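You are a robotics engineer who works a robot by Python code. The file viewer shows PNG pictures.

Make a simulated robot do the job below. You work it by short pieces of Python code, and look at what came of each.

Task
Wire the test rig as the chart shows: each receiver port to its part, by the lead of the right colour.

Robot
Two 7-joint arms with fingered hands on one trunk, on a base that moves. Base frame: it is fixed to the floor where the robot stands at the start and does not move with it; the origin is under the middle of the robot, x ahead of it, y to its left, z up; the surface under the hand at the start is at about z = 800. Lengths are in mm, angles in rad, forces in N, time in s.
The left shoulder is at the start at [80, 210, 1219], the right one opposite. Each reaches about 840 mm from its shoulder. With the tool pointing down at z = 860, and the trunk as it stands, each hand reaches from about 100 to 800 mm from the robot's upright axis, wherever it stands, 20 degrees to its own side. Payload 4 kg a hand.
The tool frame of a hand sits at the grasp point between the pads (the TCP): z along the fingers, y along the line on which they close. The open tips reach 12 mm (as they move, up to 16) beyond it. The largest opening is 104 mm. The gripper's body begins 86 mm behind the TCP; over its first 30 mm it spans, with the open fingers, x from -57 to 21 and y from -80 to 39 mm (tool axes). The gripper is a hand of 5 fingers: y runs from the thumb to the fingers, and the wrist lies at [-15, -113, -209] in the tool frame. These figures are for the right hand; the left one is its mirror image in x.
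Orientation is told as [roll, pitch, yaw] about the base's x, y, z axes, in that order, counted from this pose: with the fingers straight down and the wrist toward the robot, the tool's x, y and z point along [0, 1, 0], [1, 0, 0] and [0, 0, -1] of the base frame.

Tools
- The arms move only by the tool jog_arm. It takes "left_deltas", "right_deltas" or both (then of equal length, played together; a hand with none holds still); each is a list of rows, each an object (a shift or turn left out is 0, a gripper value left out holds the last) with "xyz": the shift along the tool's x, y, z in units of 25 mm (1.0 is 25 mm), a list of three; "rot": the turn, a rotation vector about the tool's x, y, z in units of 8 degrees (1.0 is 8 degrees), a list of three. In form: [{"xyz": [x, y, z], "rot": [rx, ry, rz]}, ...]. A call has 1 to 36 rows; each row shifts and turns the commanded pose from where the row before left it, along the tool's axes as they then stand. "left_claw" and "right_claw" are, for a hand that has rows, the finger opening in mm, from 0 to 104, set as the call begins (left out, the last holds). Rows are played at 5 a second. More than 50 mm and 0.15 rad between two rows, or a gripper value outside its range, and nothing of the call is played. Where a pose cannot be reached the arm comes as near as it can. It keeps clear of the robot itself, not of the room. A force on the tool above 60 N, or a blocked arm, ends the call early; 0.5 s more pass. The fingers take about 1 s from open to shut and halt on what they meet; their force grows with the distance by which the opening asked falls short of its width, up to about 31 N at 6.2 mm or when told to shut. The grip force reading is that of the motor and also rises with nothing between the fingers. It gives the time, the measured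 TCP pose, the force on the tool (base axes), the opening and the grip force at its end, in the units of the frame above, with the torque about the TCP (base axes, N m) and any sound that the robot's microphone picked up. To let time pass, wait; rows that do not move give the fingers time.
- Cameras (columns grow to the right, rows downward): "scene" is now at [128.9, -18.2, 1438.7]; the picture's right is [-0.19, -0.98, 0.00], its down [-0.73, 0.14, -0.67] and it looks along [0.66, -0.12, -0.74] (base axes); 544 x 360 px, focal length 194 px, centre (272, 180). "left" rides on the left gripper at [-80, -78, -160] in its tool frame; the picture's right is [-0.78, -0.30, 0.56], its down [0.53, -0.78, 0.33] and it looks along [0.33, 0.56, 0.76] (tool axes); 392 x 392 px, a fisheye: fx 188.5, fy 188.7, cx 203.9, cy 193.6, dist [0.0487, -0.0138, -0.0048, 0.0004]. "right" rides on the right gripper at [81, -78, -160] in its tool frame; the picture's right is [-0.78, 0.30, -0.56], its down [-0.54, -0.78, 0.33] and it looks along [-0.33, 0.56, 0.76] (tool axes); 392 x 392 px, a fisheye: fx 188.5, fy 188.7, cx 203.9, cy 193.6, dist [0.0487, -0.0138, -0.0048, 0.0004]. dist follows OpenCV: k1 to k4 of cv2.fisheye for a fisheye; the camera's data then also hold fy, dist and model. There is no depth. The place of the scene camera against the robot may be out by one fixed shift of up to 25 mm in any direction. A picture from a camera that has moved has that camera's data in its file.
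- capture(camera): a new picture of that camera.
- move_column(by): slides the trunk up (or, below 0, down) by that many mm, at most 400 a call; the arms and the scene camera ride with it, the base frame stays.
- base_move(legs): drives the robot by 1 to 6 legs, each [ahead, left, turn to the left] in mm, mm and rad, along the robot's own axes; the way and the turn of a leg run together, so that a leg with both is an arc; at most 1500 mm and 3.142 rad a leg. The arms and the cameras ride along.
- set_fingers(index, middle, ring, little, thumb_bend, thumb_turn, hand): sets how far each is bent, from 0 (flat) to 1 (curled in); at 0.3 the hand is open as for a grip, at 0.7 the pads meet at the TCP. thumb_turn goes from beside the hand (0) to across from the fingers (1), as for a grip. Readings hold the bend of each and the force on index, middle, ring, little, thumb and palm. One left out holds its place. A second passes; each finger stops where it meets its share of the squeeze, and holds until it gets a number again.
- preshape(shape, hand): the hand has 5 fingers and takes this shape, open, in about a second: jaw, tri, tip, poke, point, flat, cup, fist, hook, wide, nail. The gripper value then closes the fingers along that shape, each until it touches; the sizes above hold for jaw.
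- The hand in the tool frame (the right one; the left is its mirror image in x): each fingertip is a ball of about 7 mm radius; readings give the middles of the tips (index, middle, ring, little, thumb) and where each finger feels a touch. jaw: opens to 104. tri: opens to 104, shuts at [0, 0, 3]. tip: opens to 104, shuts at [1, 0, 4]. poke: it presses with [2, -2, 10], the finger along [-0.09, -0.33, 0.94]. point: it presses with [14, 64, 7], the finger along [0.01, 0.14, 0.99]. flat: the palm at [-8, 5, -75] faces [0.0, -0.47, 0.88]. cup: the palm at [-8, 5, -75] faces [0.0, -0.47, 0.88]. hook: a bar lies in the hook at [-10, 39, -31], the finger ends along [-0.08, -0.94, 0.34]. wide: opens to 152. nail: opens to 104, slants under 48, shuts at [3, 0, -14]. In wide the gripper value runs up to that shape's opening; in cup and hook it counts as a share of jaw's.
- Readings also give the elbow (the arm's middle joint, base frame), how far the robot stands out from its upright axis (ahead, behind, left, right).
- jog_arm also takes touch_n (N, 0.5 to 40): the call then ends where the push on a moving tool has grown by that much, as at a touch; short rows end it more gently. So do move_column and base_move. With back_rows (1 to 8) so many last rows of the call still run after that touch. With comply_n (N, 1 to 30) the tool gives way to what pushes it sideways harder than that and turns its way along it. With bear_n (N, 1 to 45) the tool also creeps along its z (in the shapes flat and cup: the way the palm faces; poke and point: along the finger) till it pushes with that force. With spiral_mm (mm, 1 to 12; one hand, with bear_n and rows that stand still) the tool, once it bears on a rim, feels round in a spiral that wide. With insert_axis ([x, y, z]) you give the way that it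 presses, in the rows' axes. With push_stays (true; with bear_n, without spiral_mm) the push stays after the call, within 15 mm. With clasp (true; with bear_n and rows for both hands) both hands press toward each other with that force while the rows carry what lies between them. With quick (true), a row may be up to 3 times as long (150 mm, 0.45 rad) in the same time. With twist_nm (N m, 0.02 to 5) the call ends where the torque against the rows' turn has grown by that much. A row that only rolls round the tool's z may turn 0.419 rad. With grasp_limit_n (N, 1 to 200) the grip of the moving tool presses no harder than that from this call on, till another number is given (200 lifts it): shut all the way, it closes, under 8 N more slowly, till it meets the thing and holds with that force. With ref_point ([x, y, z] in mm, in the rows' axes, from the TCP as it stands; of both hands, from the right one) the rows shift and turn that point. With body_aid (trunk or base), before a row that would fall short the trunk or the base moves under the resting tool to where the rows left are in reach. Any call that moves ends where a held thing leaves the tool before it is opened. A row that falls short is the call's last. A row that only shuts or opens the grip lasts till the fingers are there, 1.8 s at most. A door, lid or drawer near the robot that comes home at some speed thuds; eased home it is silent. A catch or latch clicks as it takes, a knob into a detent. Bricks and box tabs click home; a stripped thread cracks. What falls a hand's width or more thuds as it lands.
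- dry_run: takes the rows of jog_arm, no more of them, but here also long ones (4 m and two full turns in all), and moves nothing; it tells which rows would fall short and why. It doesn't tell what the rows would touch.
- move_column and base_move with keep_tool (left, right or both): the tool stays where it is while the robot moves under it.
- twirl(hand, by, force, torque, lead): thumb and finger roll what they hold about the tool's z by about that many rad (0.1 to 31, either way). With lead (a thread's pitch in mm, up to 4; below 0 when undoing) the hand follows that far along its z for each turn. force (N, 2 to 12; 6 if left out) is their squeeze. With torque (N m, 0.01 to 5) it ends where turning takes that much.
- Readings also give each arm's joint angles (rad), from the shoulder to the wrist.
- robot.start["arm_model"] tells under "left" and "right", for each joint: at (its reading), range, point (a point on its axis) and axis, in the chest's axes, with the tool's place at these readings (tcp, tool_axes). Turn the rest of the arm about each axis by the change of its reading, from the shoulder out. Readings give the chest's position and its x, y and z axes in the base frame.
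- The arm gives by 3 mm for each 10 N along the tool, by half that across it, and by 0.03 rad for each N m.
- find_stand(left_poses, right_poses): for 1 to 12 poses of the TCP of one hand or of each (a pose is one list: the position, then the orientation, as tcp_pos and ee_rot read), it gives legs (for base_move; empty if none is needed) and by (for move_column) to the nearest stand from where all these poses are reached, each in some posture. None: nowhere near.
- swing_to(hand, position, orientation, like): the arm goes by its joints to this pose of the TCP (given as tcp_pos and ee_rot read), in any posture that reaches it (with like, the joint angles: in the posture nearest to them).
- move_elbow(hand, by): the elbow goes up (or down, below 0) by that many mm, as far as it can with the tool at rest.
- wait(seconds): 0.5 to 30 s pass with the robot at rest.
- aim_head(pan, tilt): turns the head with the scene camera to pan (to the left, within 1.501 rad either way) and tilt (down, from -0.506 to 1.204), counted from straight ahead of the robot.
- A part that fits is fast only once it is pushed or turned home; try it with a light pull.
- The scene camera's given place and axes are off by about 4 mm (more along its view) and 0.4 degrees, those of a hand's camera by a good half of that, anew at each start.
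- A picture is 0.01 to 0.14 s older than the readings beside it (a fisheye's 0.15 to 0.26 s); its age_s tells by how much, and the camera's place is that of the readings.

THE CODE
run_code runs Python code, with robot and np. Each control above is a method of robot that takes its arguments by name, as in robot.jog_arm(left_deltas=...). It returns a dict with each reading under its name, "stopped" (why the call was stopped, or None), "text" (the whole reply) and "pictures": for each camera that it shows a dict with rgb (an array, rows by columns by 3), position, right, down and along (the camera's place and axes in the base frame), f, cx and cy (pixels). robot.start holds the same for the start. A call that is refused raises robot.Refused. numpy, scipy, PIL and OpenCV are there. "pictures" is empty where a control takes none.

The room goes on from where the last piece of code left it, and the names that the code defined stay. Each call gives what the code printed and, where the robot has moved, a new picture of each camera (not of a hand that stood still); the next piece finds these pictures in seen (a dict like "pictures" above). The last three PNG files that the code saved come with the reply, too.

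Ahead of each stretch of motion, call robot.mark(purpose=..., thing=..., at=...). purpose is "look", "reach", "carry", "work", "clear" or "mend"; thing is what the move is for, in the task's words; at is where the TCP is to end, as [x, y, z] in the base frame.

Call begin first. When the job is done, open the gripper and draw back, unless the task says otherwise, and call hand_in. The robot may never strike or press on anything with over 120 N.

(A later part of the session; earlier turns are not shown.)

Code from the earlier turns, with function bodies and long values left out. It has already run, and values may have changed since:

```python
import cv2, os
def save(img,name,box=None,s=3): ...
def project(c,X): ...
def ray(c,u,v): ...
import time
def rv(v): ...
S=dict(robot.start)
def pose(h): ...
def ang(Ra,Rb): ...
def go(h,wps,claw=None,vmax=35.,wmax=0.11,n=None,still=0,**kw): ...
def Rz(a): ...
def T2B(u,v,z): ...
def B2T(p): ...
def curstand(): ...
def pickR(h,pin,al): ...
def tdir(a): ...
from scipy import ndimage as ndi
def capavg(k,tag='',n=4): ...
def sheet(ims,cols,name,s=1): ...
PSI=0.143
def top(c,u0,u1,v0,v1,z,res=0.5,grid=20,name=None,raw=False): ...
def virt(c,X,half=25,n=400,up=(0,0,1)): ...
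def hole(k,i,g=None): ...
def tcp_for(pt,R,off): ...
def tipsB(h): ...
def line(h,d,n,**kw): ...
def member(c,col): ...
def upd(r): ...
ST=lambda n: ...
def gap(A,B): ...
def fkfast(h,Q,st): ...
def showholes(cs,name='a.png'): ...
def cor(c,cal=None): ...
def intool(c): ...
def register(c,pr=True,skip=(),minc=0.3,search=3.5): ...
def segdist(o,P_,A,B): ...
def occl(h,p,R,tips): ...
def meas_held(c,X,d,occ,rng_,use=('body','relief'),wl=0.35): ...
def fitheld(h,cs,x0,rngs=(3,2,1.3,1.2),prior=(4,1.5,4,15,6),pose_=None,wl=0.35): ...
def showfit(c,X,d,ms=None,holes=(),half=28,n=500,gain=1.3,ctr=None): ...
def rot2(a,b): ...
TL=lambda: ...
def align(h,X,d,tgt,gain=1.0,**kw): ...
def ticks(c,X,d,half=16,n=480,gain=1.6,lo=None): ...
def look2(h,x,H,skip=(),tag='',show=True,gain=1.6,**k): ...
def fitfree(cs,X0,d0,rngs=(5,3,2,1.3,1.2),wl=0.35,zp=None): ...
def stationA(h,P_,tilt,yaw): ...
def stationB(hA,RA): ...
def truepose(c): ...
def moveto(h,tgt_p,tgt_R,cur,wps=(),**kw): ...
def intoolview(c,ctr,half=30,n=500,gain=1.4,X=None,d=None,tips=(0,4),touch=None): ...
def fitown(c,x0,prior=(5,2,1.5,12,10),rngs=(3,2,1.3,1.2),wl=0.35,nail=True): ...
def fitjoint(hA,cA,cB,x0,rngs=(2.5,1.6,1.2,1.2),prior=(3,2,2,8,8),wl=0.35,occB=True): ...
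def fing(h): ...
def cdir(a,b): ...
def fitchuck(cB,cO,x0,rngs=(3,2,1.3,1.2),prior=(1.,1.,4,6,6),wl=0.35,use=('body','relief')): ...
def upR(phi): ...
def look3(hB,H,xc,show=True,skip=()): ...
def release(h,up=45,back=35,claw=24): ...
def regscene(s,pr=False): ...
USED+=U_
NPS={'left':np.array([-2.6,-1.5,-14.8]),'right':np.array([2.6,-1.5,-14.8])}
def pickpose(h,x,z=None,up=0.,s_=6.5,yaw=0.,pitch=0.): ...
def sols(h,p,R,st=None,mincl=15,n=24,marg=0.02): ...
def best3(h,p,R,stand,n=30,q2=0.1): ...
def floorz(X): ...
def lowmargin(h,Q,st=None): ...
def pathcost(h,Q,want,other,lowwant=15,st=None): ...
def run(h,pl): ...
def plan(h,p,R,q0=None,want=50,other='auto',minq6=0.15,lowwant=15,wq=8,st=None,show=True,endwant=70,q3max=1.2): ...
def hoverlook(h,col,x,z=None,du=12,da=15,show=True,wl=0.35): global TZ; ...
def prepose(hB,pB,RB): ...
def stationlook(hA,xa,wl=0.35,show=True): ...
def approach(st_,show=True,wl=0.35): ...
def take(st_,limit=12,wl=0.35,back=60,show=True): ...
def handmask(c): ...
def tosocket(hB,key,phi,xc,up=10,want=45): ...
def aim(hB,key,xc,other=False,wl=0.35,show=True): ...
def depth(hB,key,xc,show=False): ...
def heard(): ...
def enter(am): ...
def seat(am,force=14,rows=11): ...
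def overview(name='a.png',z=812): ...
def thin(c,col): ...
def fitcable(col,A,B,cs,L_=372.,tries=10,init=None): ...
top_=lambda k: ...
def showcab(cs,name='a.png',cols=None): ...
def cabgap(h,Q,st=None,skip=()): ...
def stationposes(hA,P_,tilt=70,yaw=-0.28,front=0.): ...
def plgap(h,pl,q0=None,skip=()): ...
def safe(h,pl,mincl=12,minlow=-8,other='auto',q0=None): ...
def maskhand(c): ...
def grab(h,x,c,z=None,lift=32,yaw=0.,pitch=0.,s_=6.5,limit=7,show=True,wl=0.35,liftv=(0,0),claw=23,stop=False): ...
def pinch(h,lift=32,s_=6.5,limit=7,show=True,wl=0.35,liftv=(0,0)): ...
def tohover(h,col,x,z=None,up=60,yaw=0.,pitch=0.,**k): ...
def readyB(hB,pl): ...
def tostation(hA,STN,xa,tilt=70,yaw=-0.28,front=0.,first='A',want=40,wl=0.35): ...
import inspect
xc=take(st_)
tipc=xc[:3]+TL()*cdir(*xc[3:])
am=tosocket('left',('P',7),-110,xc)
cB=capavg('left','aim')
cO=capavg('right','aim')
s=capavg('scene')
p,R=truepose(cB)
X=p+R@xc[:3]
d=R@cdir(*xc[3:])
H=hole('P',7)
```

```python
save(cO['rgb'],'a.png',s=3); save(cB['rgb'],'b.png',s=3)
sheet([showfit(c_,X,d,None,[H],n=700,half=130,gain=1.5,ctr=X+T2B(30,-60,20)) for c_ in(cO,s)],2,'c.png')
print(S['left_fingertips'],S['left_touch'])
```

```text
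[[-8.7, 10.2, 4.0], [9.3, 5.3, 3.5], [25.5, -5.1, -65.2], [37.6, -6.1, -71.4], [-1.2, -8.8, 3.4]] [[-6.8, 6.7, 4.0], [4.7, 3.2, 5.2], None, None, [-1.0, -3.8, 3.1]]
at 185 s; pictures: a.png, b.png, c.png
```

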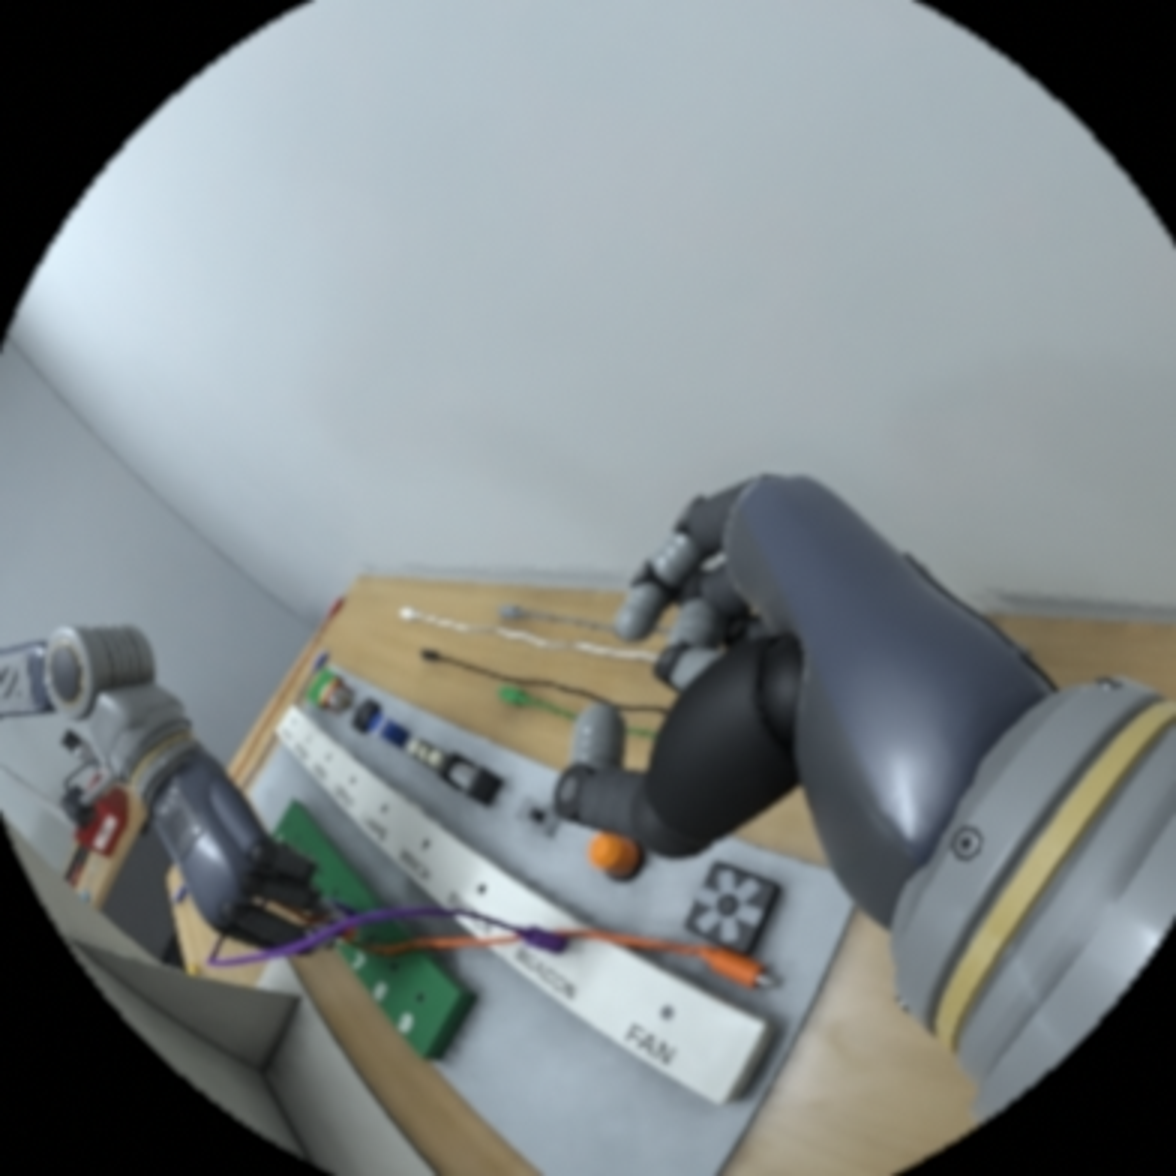

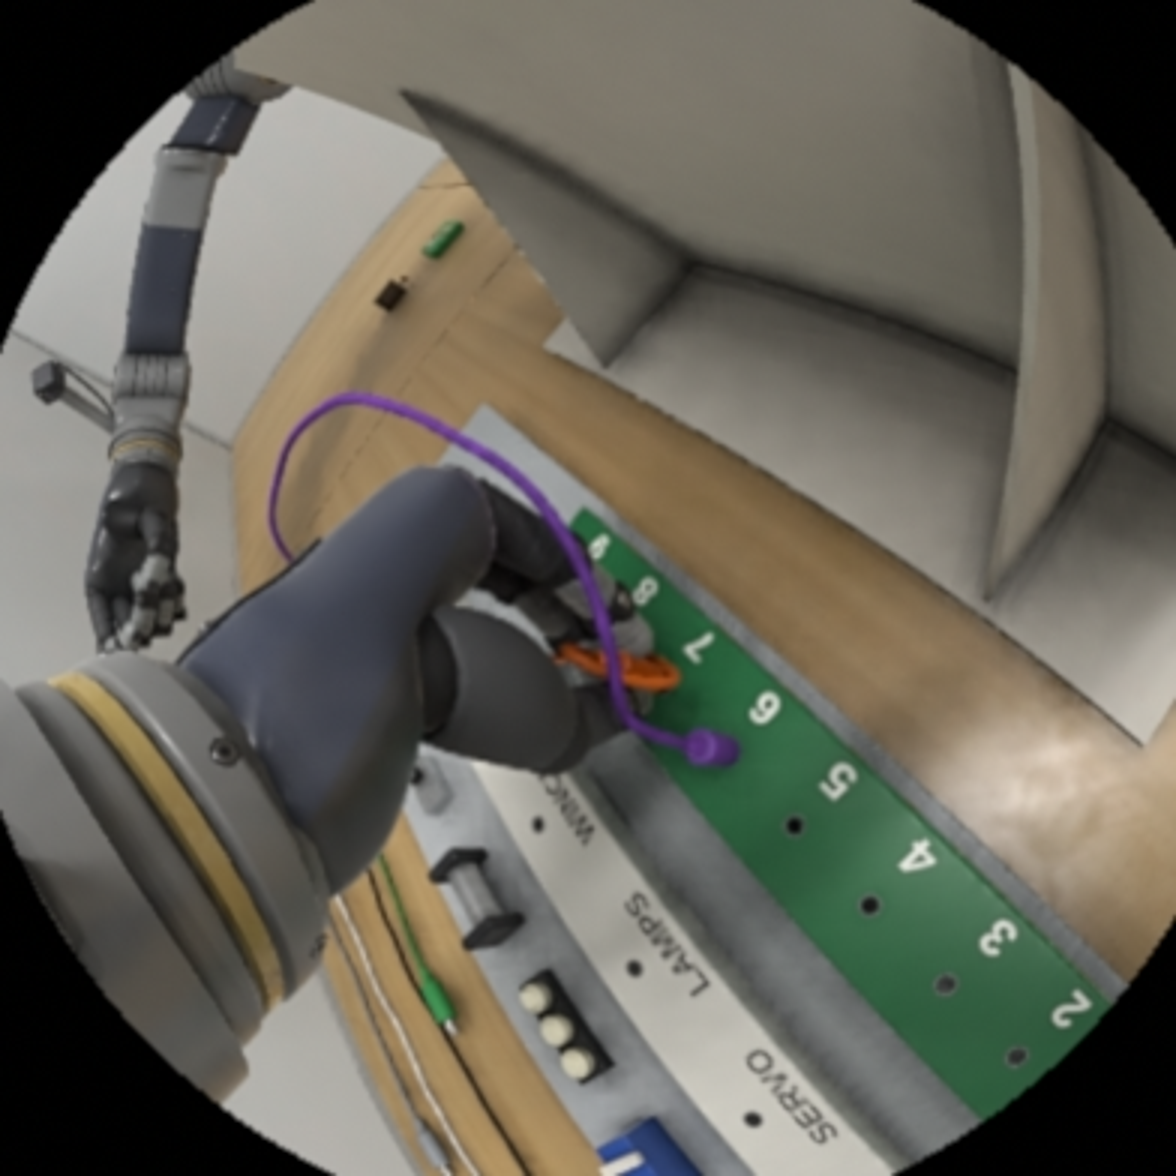

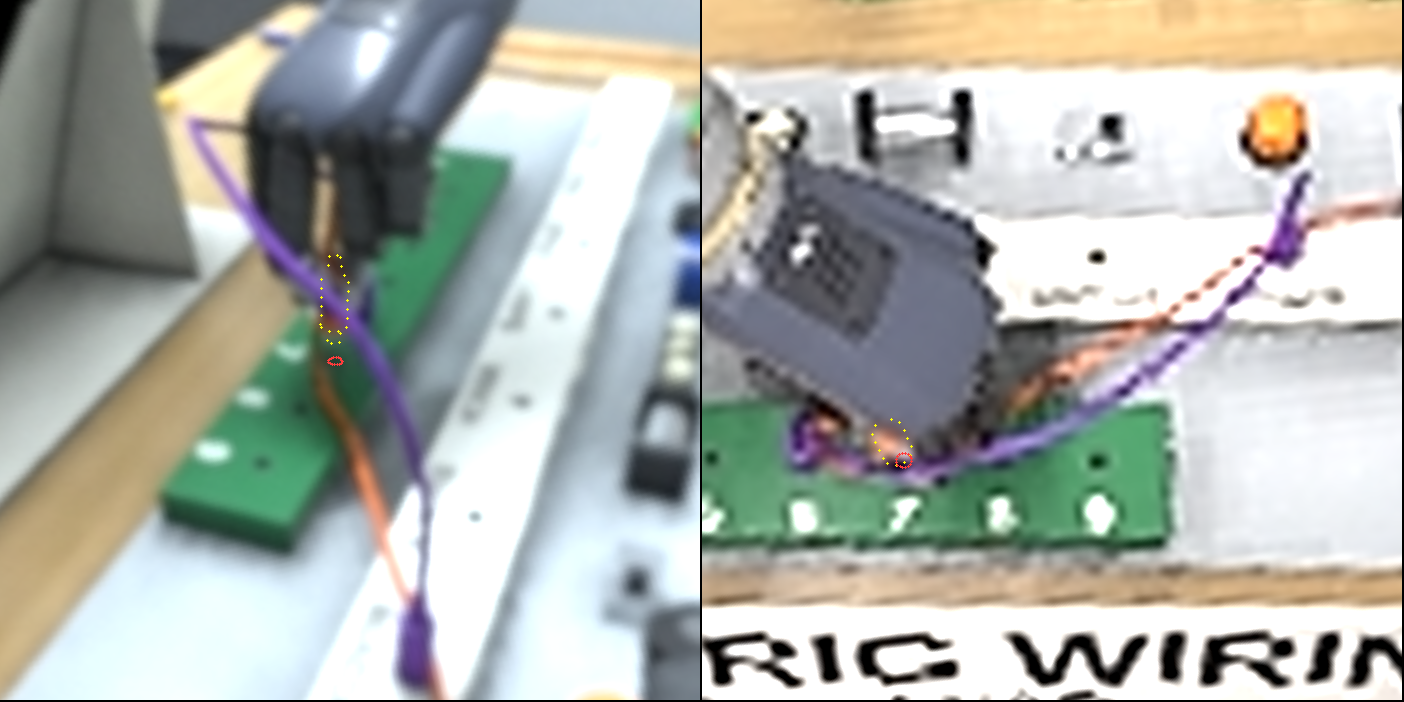

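```python
cB=capavg('left','aim',n=10); register(cB,skip=[('P',7)]); cO=capavg('right','aim',n=10); register(cO,skip=[('P',7)])
p,R=truepose(cB); X=p+R@xc[:3]; d=R@cdir(*xc[3:])
def vshow(c,ctr,half,n,up,gain=1.5,sharp=0.8):
    im,vc=virt(c,ctr,half,n,up); im=im.astype(np.float32); 
    bl=cv2.GaussianBlur(im,(0,0),n/half*0.6); im=im+sharp*(im-bl)
    return np.ascontiguousarray(np.clip(im*gain,0,255).astype(np.uint8)),vc
a,vB=vshow(cB,X+8*d,30,750,tuple(Rz(PSI)[:,0]),1.3); b,vO=vshow(cO,X+12*d,45,750,(0,0,1),2.2)
sheet([a,b],2,'a.png')
print(project(vB,H),project(vO,H),project(vB,X+20*d),project(vO,X+20*d),project(vB,X+12*d),project(vB,X-12*d),project(vB,X-22*d))
print(B2T(cor(cB)['position']),B2T(cor(cO)['position']))
```

```text
left holes ['S4', 'S5', 'S6', 'P4', 'P5'] err [0.07 0.05 0.08 0.03 0.06] shift [ 1.9  1.8 -0.9] [-1.4  0.4 -0.6]
right holes ['S7', 'S9'] err [0.28 0.23] shift [-1.1 -0.4  1.3] [2.3 0.5 1.4]
[267.14 410.72] [377.69 502.17] [307.83 402.43] [373.01 431.82] [351.56 384.11] [501.44 321.33] [573.78 291.02]
[ 700.41 -319.76 1022.41] [ 889.54 -782.76 1087.76]
at 185 s; pictures: a.png
```

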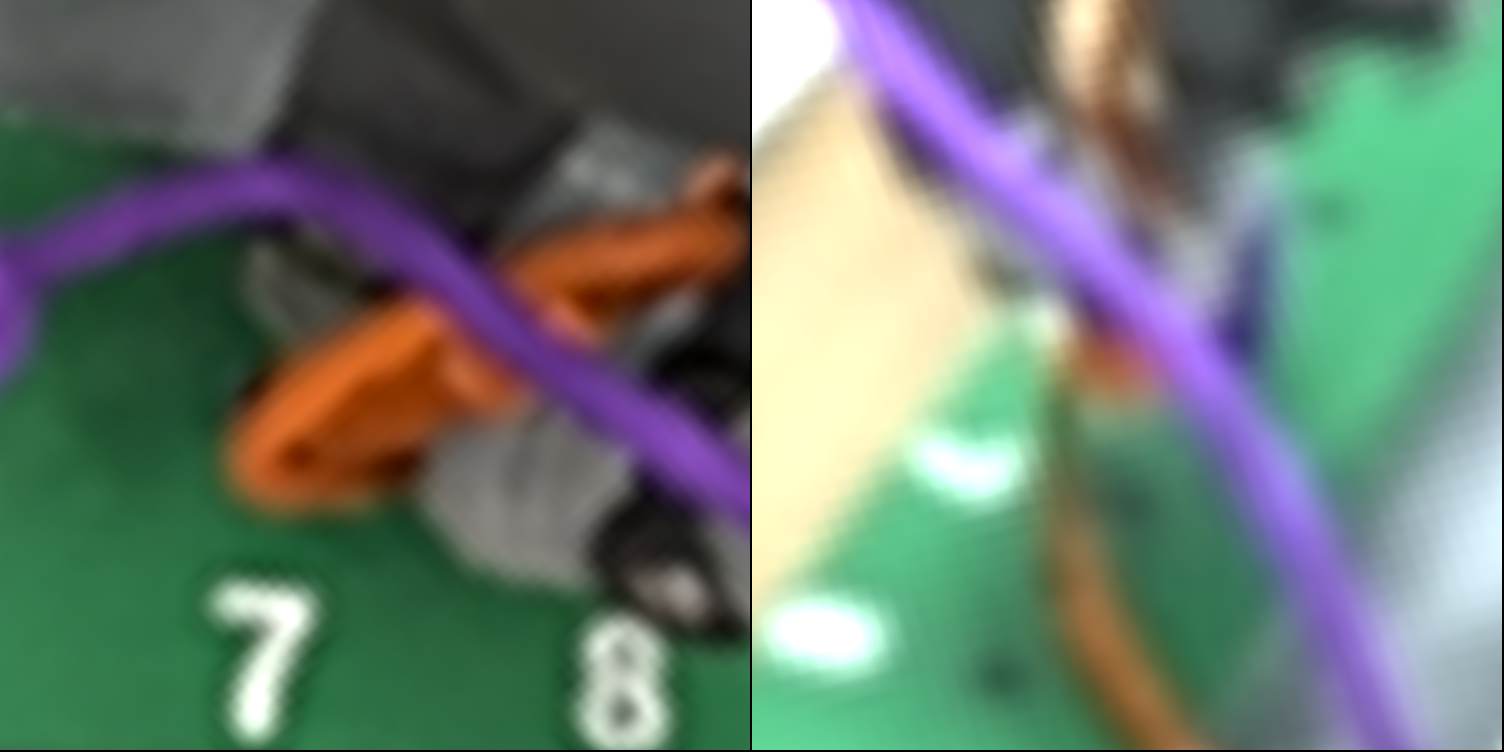

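```python
def vray(vc,uv): 
    d_=ray(vc,*uv); return np.array(vc['position']),d_
Lp=np.array([(720,225),(620,260),(520,290),(400,325),(330,375),(265,435),(262,475),(300,497),(360,487),(410,478)],float)
Rp=np.array([(300,300),(303,350),(305,420),(310,500),(325,580),(360,660),(410,740)],float)
tt=np.linspace(0,len(Rp)-1,120); Rc=np.c_[np.interp(tt,range(len(Rp)),Rp[:,0]),np.interp(tt,range(len(Rp)),Rp[:,1])]
for a_ in Lp:
    o,dd=vray(vB,a_); ts=np.arange(120,260,0.5); P_=o+ts[:,None]*dd; uv=project(vO,P_); D=np.linalg.norm(uv[:,None]-Rc[None],axis=2).min(1); i=D.argmin()
    print(a_,B2T(P_[i]-H).round(1),'%.0f px'%D[i],uv[i].round())
```

```text
[720. 225.] [ 22.8 -47.5   4.2] 2 px [410. 742.]
[620. 260.] [ 19.5 -39.7  -1.6] 0 px [408. 736.]
[520. 290.] [ 17.  -32.4  -8.2] 0 px [410. 740.]
[400. 325.] [ 13.9 -23.3 -15.7] 4 px [414. 740.]
[330. 375.] [  8.6 -16.8 -18. ] 2 px [392. 714.]
[265. 435.] [  1.8  -9.3 -17.4] 1 px [363. 662.]
[262. 475.] [ -3.2  -6.1 -12.1] 2 px [335. 604.]
[300. 497.] [-7.2 -3.6 -0.4] 2 px [312. 508.]
[360. 487.] [-8.5 -2.  12.5] 1 px [306. 411.]
[410. 478.] [-9.3 -1.1 21.8] 0 px [302. 340.]
at 185 s; pictures: none, as the robot has not moved
```

```python
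am['xc']=xc.copy(); am['err']=T2B(-1.2,1.3,9.1); t=enter(am)
cB=capavg('left','aim',n=6); register(cB,skip=[('P',7)]); cO=capavg('right','aim',n=6); register(cO,skip=[('P',7)])
a,vB=vshow(cB,H+[0,0,15],30,600,tuple(Rz(PSI)[:,0]),1.3); b,vO=vshow(cO,H+[0,0,12],45,600,(0,0,1),2.2)
sheet([a,b],2,'a.png'); fing('left')
```

```text
tip-hole [ 0.63 -0.21 -2.6 ] holes 5 F [-0.4, -0.2, 0.9] ff [7.8, 8.3, 0.0, 0.0, 10.2, 0.1] [] | stopped in row 6 (left hand): the force on the tool changed by as much as was asked; the commanded pose now lies on the row's line, as far along as the tool got
left holes ['S5', 'S6', 'P3', 'P4', 'P5'] err [0.11 0.11 0.32 0.21 0.12] shift [ 0.8  0.9 -0.6] [-1.   0.4 -0.2]
right holes ['S7', 'S9'] err [0.27 0.24] shift [-1.2 -0.4  1.2] [2.2 0.5 1.4]
left tips [-8.7, 10.2, 4.0] [9.3, 6.0, 3.5] [-1.2, -8.8, 3.4] touch [[-6.7, 6.9, 4.6], [4.9, 3.9, 6.7], None, None, [-1.4, -4.4, 3.3]] ff [7.8, 8.3, 0.0, 0.0, 10.2, 0.1] w 2.3 gf 12.3 F [-0.4, -0.2, 0.9]
at 188 s; pictures: scene, left, a.png
```

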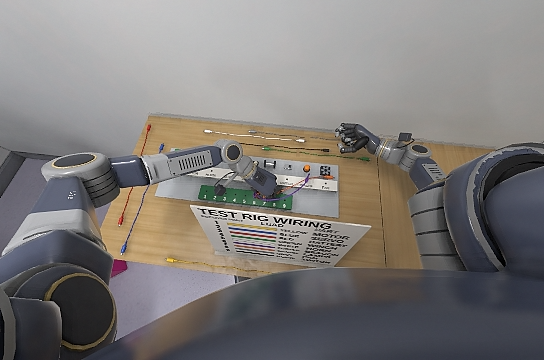

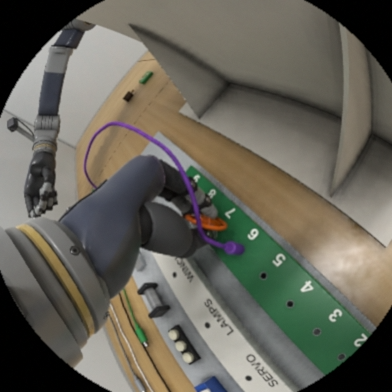

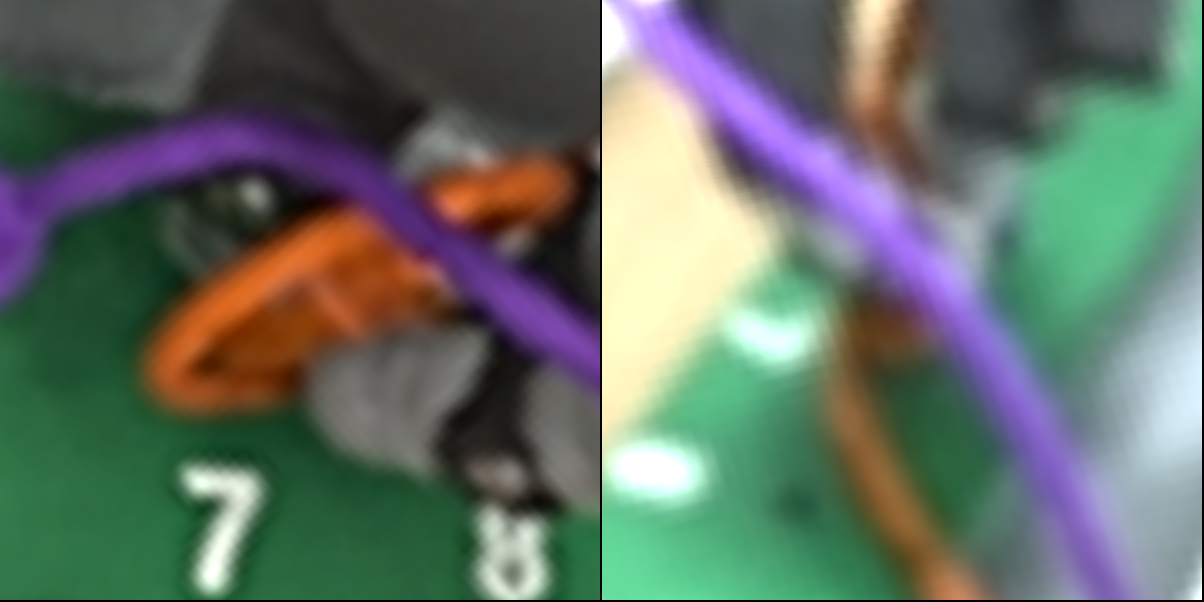

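```python
ok,t=seat(am); fing('left')
```

```text
tip-hole [ 0.44 -1.3  -9.55] holes 4 F [0.82, 0.26, 10.22] ff [9.0, 9.4, 0.0, 0.1, 13.0, 0.1] ['heard: snap'] | None
left tips [-8.7, 10.2, 4.0] [9.5, 4.4, 2.5] [-1.2, -8.8, 3.4] touch [[-6.3, 7.0, 3.4], [5.1, 4.3, 3.7], None, None, [-1.2, -3.8, 2.8]] ff [9.0, 9.4, 0.0, 0.1, 13.0, 0.1] w 2.7 gf 12.1 F [0.82, 0.26, 10.22]
at 190 s; pictures: scene, left
```

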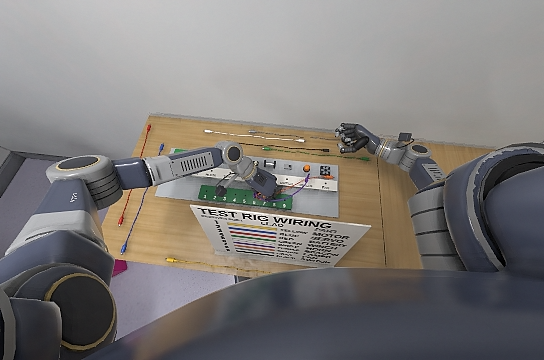

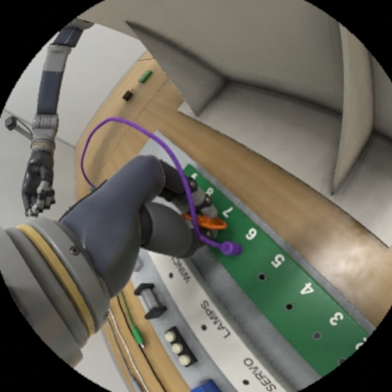

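```python
USED.append(('P',7)); release('left'); s=overview('a.png')
cO=capavg('right','find',n=6); register(cO); top(cO,780,960,-780,-560,811,0.3,20,'b.png'); print(B2T(pose('left')[0]))
```

```text
right holes ['S7', 'S9'] err [0.34 0.26] shift [-1.1 -0.4  1.1] [2.3 0.7 1.5]
[ 782.96 -440.18  886.8 ]
at 192 s; pictures: scene, left, a.png, b.png
```

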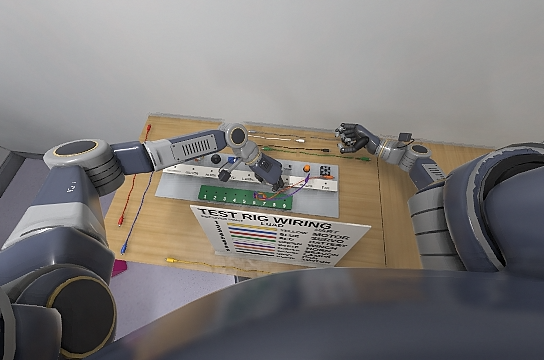

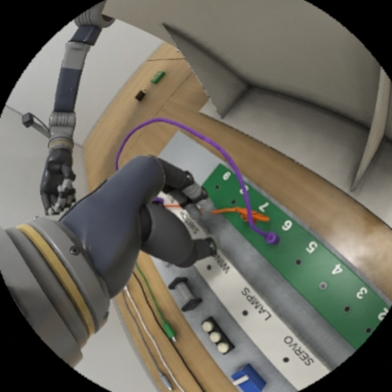

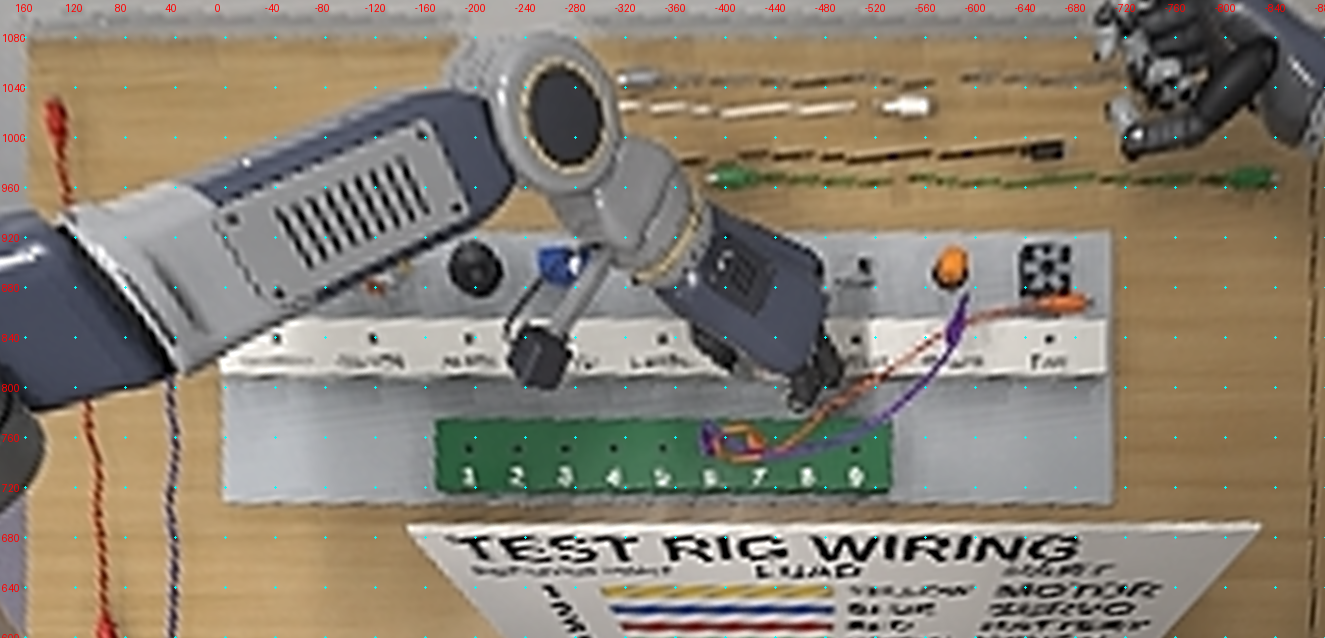

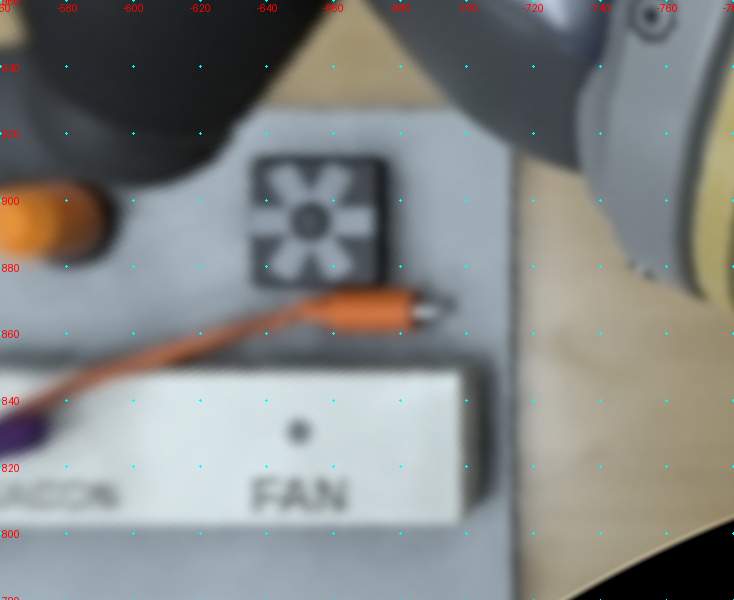

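```python
cB=capavg('left','loop',n=6); register(cB); H=hole('P',7)
a,vB=vshow(cB,H+[0,0,35],70,600,tuple(Rz(PSI)[:,0]),1.3,0.4); b,vO=vshow(cO,H+[0,0,35],80,600,(0,0,1),1.5,0.4); c_,vS=vshow(s,H+[0,0,35],70,600,tuple(Rz(PSI)[:,0]),1.1,0.0)
sheet([a,b,c_],3,'a.png')
G=T2B(860,-640,815)
a,_=vshow(cO,G,90,800,tuple(Rz(PSI)[:,0]),1.2,0.4); b,_=vshow(s,G,90,800,tuple(Rz(PSI)[:,0]),1.1,0.0); sheet([a,b],2,'b.png')
print(B2T(cor(cB)['position']))
```

```text
left holes ['S4', 'S5', 'S6', 'P3', 'P5', 'P8', 'P9'] err [0.09 0.07 0.16 0.11 0.17 0.15 0.08] shift [ 0.5  2.6 -1.2] [-3.5  0.5  0.7]
[ 733.11 -334.12 1043.85]
at 192 s; pictures: a.png, b.png
```

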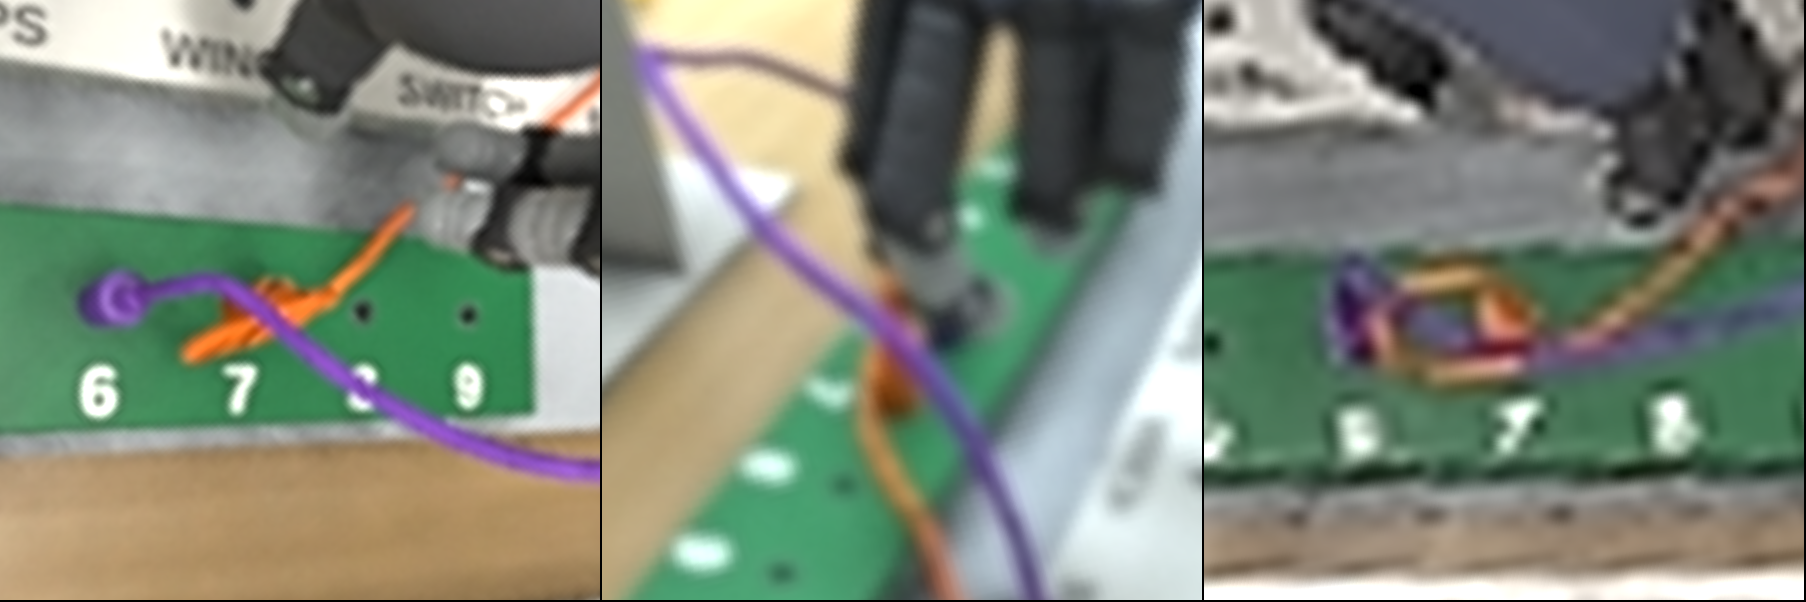

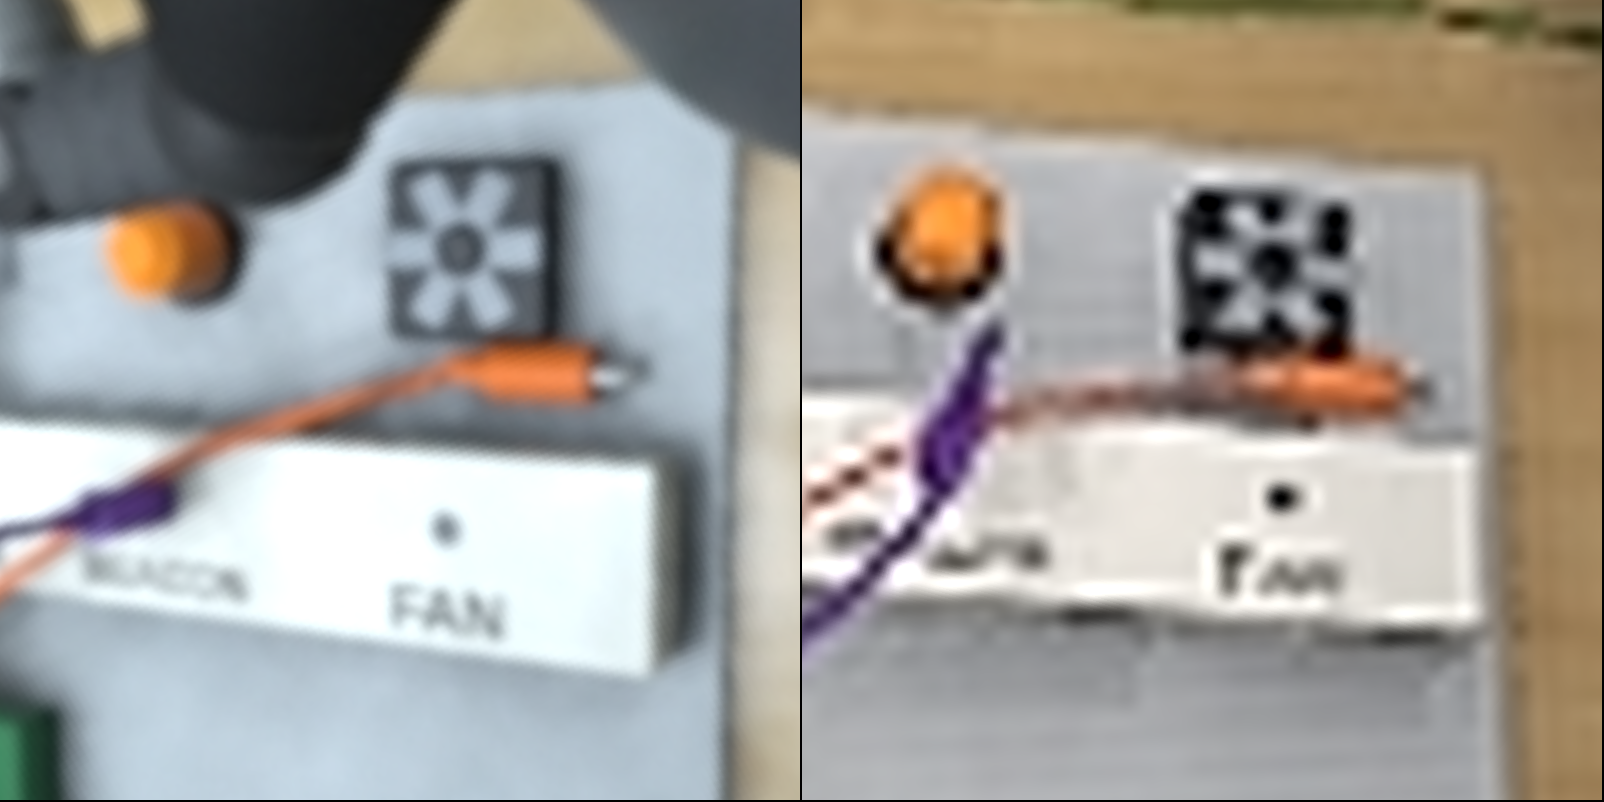

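```python
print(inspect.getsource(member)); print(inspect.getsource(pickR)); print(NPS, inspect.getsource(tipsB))
x,X,d,ms=fitfree([cO,s],T2B(866.5,-672,810),tdir(-90),rngs=(2,1.3,1.2))
def trace(c,col,v,z,u0,u1):
    us=np.arange(u0,u1,0.25); W=np.array([T2B(u,v,z) for u in us]); uv=project(cor(c),W); f=c.get('flt',c['rgb']).astype(float)
    im=np.stack([ndi.map_coordinates(f[...,k],[uv[:,1],uv[:,0]],order=3) for k in range(3)],1); w=im[:,0]-im[:,2]; w=np.clip(w-0.5*(w.max()+np.median(w)),0,None)
    return (us*w).sum()/w.sum()
for v in (-600,-610,-620,-630,-640):
    print(v,[(z,round(trace(cO,'orange',v,z,835,874),1),round(trace(s,'orange',v,z,835,874),1)) for z in (812,818,824,830)])
print(S['right_fingertips'],S['right_grip_width'])
```

```text
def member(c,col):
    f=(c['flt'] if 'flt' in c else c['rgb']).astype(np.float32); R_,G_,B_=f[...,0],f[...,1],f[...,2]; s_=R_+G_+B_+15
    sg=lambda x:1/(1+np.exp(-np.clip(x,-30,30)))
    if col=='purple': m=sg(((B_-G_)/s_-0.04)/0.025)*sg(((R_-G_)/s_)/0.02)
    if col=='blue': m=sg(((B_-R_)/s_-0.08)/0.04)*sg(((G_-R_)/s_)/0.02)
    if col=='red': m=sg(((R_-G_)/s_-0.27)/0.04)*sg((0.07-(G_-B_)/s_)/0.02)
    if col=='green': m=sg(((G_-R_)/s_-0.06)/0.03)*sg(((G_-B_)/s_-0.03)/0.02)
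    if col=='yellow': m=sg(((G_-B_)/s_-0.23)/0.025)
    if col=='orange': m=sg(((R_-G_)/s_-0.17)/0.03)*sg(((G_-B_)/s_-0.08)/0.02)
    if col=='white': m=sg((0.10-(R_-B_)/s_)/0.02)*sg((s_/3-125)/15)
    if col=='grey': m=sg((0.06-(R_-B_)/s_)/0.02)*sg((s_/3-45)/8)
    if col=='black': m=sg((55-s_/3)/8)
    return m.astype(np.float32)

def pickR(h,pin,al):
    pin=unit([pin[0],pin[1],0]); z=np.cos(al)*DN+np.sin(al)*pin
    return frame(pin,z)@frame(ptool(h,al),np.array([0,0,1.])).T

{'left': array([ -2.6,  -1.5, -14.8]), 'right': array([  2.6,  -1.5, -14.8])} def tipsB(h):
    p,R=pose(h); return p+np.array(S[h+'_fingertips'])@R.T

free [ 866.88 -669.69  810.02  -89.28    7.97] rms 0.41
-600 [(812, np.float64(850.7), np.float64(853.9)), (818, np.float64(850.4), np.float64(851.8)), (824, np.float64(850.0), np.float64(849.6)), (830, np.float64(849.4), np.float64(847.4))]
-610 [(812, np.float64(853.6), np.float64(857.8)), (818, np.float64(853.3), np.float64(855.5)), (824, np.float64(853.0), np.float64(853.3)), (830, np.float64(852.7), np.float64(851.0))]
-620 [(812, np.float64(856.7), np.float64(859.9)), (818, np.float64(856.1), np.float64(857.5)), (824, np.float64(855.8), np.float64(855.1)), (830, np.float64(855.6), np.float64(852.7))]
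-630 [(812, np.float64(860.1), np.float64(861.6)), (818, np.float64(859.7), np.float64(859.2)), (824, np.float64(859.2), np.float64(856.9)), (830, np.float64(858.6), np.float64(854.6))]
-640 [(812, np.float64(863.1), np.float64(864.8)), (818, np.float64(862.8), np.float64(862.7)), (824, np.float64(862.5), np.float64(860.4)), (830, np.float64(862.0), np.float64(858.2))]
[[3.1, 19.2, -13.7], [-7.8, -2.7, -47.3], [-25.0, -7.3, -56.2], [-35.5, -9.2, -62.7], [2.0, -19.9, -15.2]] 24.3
at 192 s; pictures: none, as the robot has not moved
```

```python
top(cO,790,930,-720,-560,824.6,0.2,10,'a.png')
for v in (-480,-500,-520,-540,-555,-592,-600):
    u_=748+(-450-v)*0.72
    print(v,[(z,float(round(trace(cO,'orange',v,z,u_-22,min(u_+22,874)),1)),float(round(trace(s,'orange',v,z,u_-22,min(u_+22,874)),1))) for z in (822,827,832,837)])
def cpose(pt,phi,pitch,off=(1,0,4)):
    R=upR(phi); R=rv(R[:,0]*np.radians(pitch))@R; return tcp_for(pt,R,np.array(off,float)),R
for pitch in(30,-30):
    p,R=cpose(T2B(855,-609,829),0,pitch); print(pitch,B2T(R[:,1]),B2T(p+R@[-15,-113,-209])); sols('right',p,R)
```

```text
-480 [(822, 776.9, 778.3), (827, 775.3, 776.6), (832, 772.6, 775.0), (837, 769.0, 773.4)]
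-500 [(822, 791.2, 791.9), (827, 788.5, 790.4), (832, 786.7, 788.8), (837, 785.2, 787.2)]
-520 [(822, 803.2, 804.2), (827, 802.3, 802.5), (832, 801.4, 800.8), (837, 799.8, 799.0)]
-540 [(822, 816.1, 817.2), (827, 814.5, 815.6), (832, 812.8, 814.0), (837, 811.2, 812.3)]
-555 [(822, 814.1, 827.6), (827, 822.1, 826.0), (832, 822.4, 824.4), (837, 821.2, 822.8)]
-592 [(822, 847.4, 847.7), (827, 846.7, 845.8), (832, 845.5, 843.9), (837, 844.5, 842.0)]
-600 [(822, 850.1, 850.3), (827, 849.7, 848.5), (832, 849.3, 846.7), (837, 848.6, 844.9)]
30 [ 0.87 -0.   -0.5 ] [ 863.64 -625.   1069.96]
    [ 0.77  1.38 -2.5   1.59  1.04 -0.66  1.57] cl 147 E [ 853. -817. 1301.]
    [ 0.91  1.26 -2.35  1.59  0.97 -0.82  1.42] cl 147 E [ 822. -852. 1263.]
    [ 1.05  1.12 -2.22  1.59  0.88 -0.97  1.27] cl 147 E [ 786. -873. 1221.]
    [ 1.17  0.96 -2.1   1.59  0.77 -1.11  1.13] cl 125 E [ 745. -879. 1178.]
    [ 1.28  0.8  -1.98  1.59  0.65 -1.23  0.97] cl 98 E [ 702. -870. 1137.]
    [ 1.38  0.62 -1.88  1.59  0.51 -1.33  0.81] cl 68 E [ 662. -846. 1101.]
    [ 1.47  0.44 -1.77  1.59  0.36 -1.41  0.64] cl 31 E [ 625. -808. 1072.]
-30 [ 0.87 -0.    0.5 ] [ 650.64 -625.    956.96]
at 192 s; pictures: a.png
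```

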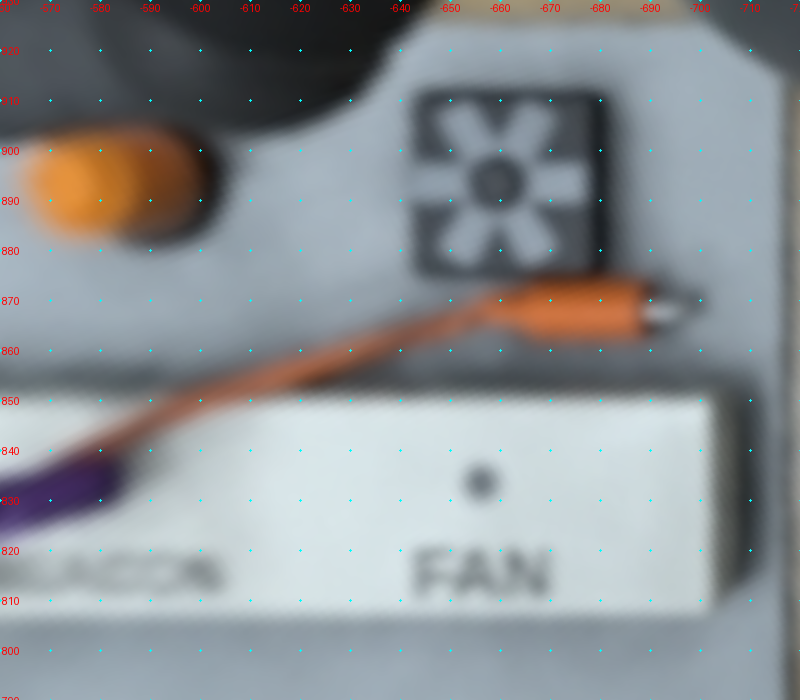

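```python
h='right'; CP=T2B(853,-607,828); pc,Rc=cpose(CP,-7,35)
robot.mark(purpose='reach',thing='the orange lead, just behind its plug in the slot',at=list(pc))
pl=safe(h,plan(h,pc+T2B(6,-8,32),Rc,want=40)); plgap(h,pl)
upd(robot.preshape(shape='tip',hand=h))
def partway(h,pl,claw):
    q0=np.array(S[h+'_joint angles']); q1=pl[0][2]; st=curstand(); P_,R_,_=fkfast(h,q0+(q1-q0)*np.linspace(0,1,21)[:,None],st)
    k=max(1,int(np.searchsorted(np.maximum(np.linalg.norm(P_-P_[0],axis=1)/50,[ang(R_[0],r_)/0.25 for r_ in R_]),1.0)))
    k=min(k,8); p,R=pose(h); go(h,[(p+P_[k]-P_[0],R_[k]@R_[0].T@R)],claw=claw,n=4)
partway(h,pl,15); run(h,safe(h,pl)); fing(h)
time.sleep(0.3); c=capavg(h,'cord'); register(c); p,R=truepose(c); print(B2T(p+R@[1,0,4]),B2T(p+np.array(S['right_fingertips'])@R.T))
a,_=vshow(c,CP,70,700,tuple(Rz(PSI)[:,0]),1.3,0.3); sheet([a],1,'a.png')
```

```text
via [ 1.5   1.07 -1.89  1.53  1.62 -1.    0.36] q [ 1.16  1.03 -2.02  1.61  0.94 -1.2   1.16] E [ 752. -886. 1195.] cl [107. 118. 129. 119. 116. 121. 132. 105.] low [96. 81. 59. 62. 48. 22.  3. -6.] [[924.0, -639.0, 957.0], [898.0, -627.0, 943.0], [894.0, -631.0, 935.0], [868.0, -621.0, 898.0], [860.0, -617.0, 870.0]]
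   cable gap [116.  97.  84.  75.  72.  74.  55.  42.  35.  30.  26.]
right at [ 860.9 -616.7  862.9] elbow [ 744. -888. 1183.] dq 0.05 []
right tips [-0.1, 13.9, 4.7]  [-0.4, -14.9, 3.4] touch None ff [0.0, 0.1, 0.0, 0.1, 0.0, 0.1] w 16.4 gf 0.1 F [-0.3, 0.4, 0.8]
right holes ['S7', 'P8', 'P9'] err [0.18 0.38 0.15] shift [-0.2  0.8 -3.2] [-0.4 -1.  -3.1]
[ 856.57 -613.06  862.34] [[ 867.31 -615.54  853.77]
 [ 880.96 -626.1   905.82]
 [ 881.81 -642.31  915.82]
 [ 882.67 -652.99  922.26]
 [ 844.65 -612.95  871.41]]
at 198 s; pictures: scene, right, a.png
```

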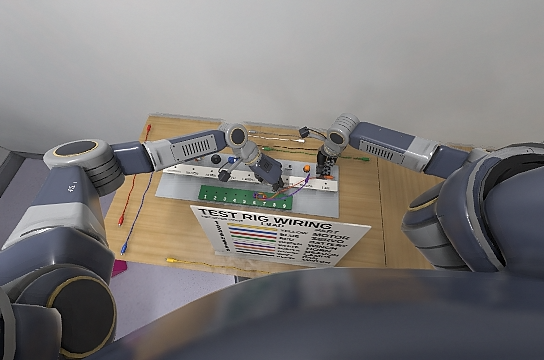

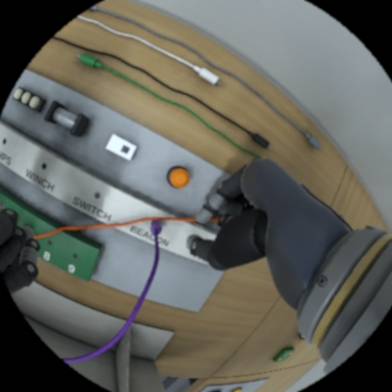

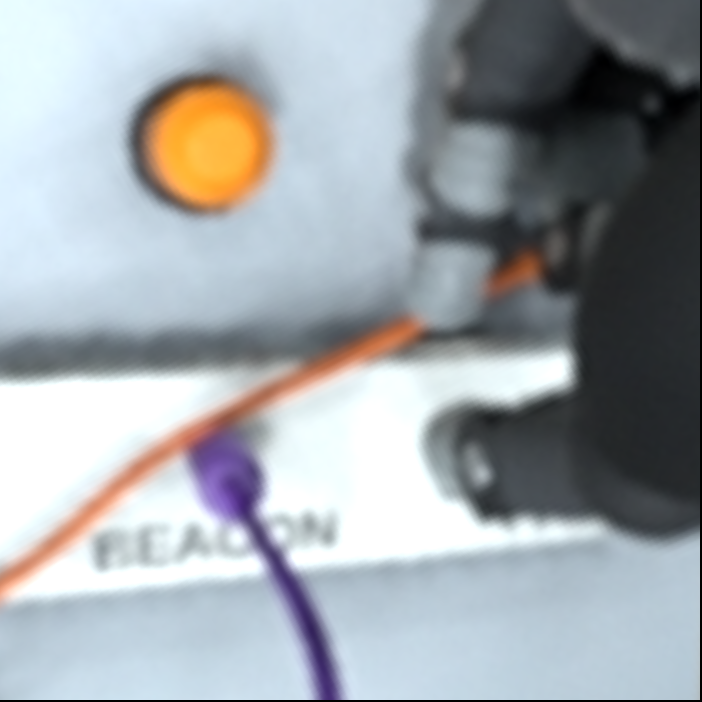

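```python
pc,Rc=cpose(T2B(853.3,-606,827.8),-7,35,off=(-0.2,-0.5,4))
r=moveto(h,pc,Rc,truepose(c),wps=[(pc+T2B(0,-1,12),Rc)],vmax=8,touch_n=3); print(r['stopped']); fing(h)
time.sleep(0.3); c=capavg(h,'cord',n=3); register(c); p,R=truepose(c); print(B2T(p+np.array(S['right_fingertips'])[[0,4]]@R.T))
robot.mark(purpose='mend',thing='the orange plug, out of the slot behind the strip',at=list(pc+T2B(14,-66,10)))
upd(robot.jog_arm(right_deltas=ST(3),right_claw=0,grasp_limit_n=8)); fing(h)
r=line(h,T2B(2,-2,14),3); fing(h)
time.sleep(0.3); c=capavg(h,'cord',n=3); register(c); s=capavg('scene'); regscene(s)
a,_=vshow(c,CP,70,700,tuple(Rz(PSI)[:,0]),1.3,0.3); b,_=vshow(s,CP,110,700,tuple(Rz(PSI)[:,0]),1.1,0.0); sheet([a,b],2,'a.png')
```

```text
None
right tips [-0.1, 13.9, 4.7]  [-0.4, -14.9, 3.4] touch None ff [0.0, 0.0, 0.1, 0.0, 0.0, 0.0] w 16.4 gf 0.1 F [-0.1, 0.3, -0.8]
right holes ['S7', 'P8', 'P9'] err [0.06 0.03 0.05] shift [-1.5 -0.8 -0.5] [ 0.6 -0.9  0.2]
[[ 865.94 -607.11  815.65]
 [ 843.25 -604.67  833.27]]
right tips [1.5, 5.8, 4.1]  [-0.1, -8.0, 3.5] touch [None, None, None, None, [-0.3, -4.8, 8.5]] ff [0.1, 0.0, 0.0, 0.0, 1.5, 0.0] w 0.0 gf 4.8 F [0.19, 0.28, 0.68]
right tips [2.7, 3.2, 3.7]  [-0.8, -4.9, 3.5] touch None ff [0.0, 0.0, 0.0, 0.1, 0.0, 0.0] w 0.0 gf 8.5 F [0.6, 0.1, 0.0]
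right holes ['S6', 'S7', 'P8', 'P9'] err [0.2  0.17 0.12 0.22] shift [-1.5 -0.7  0.6] [ 1.9 -0.3  1. ]
at 203 s; pictures: scene, right, a.png
```

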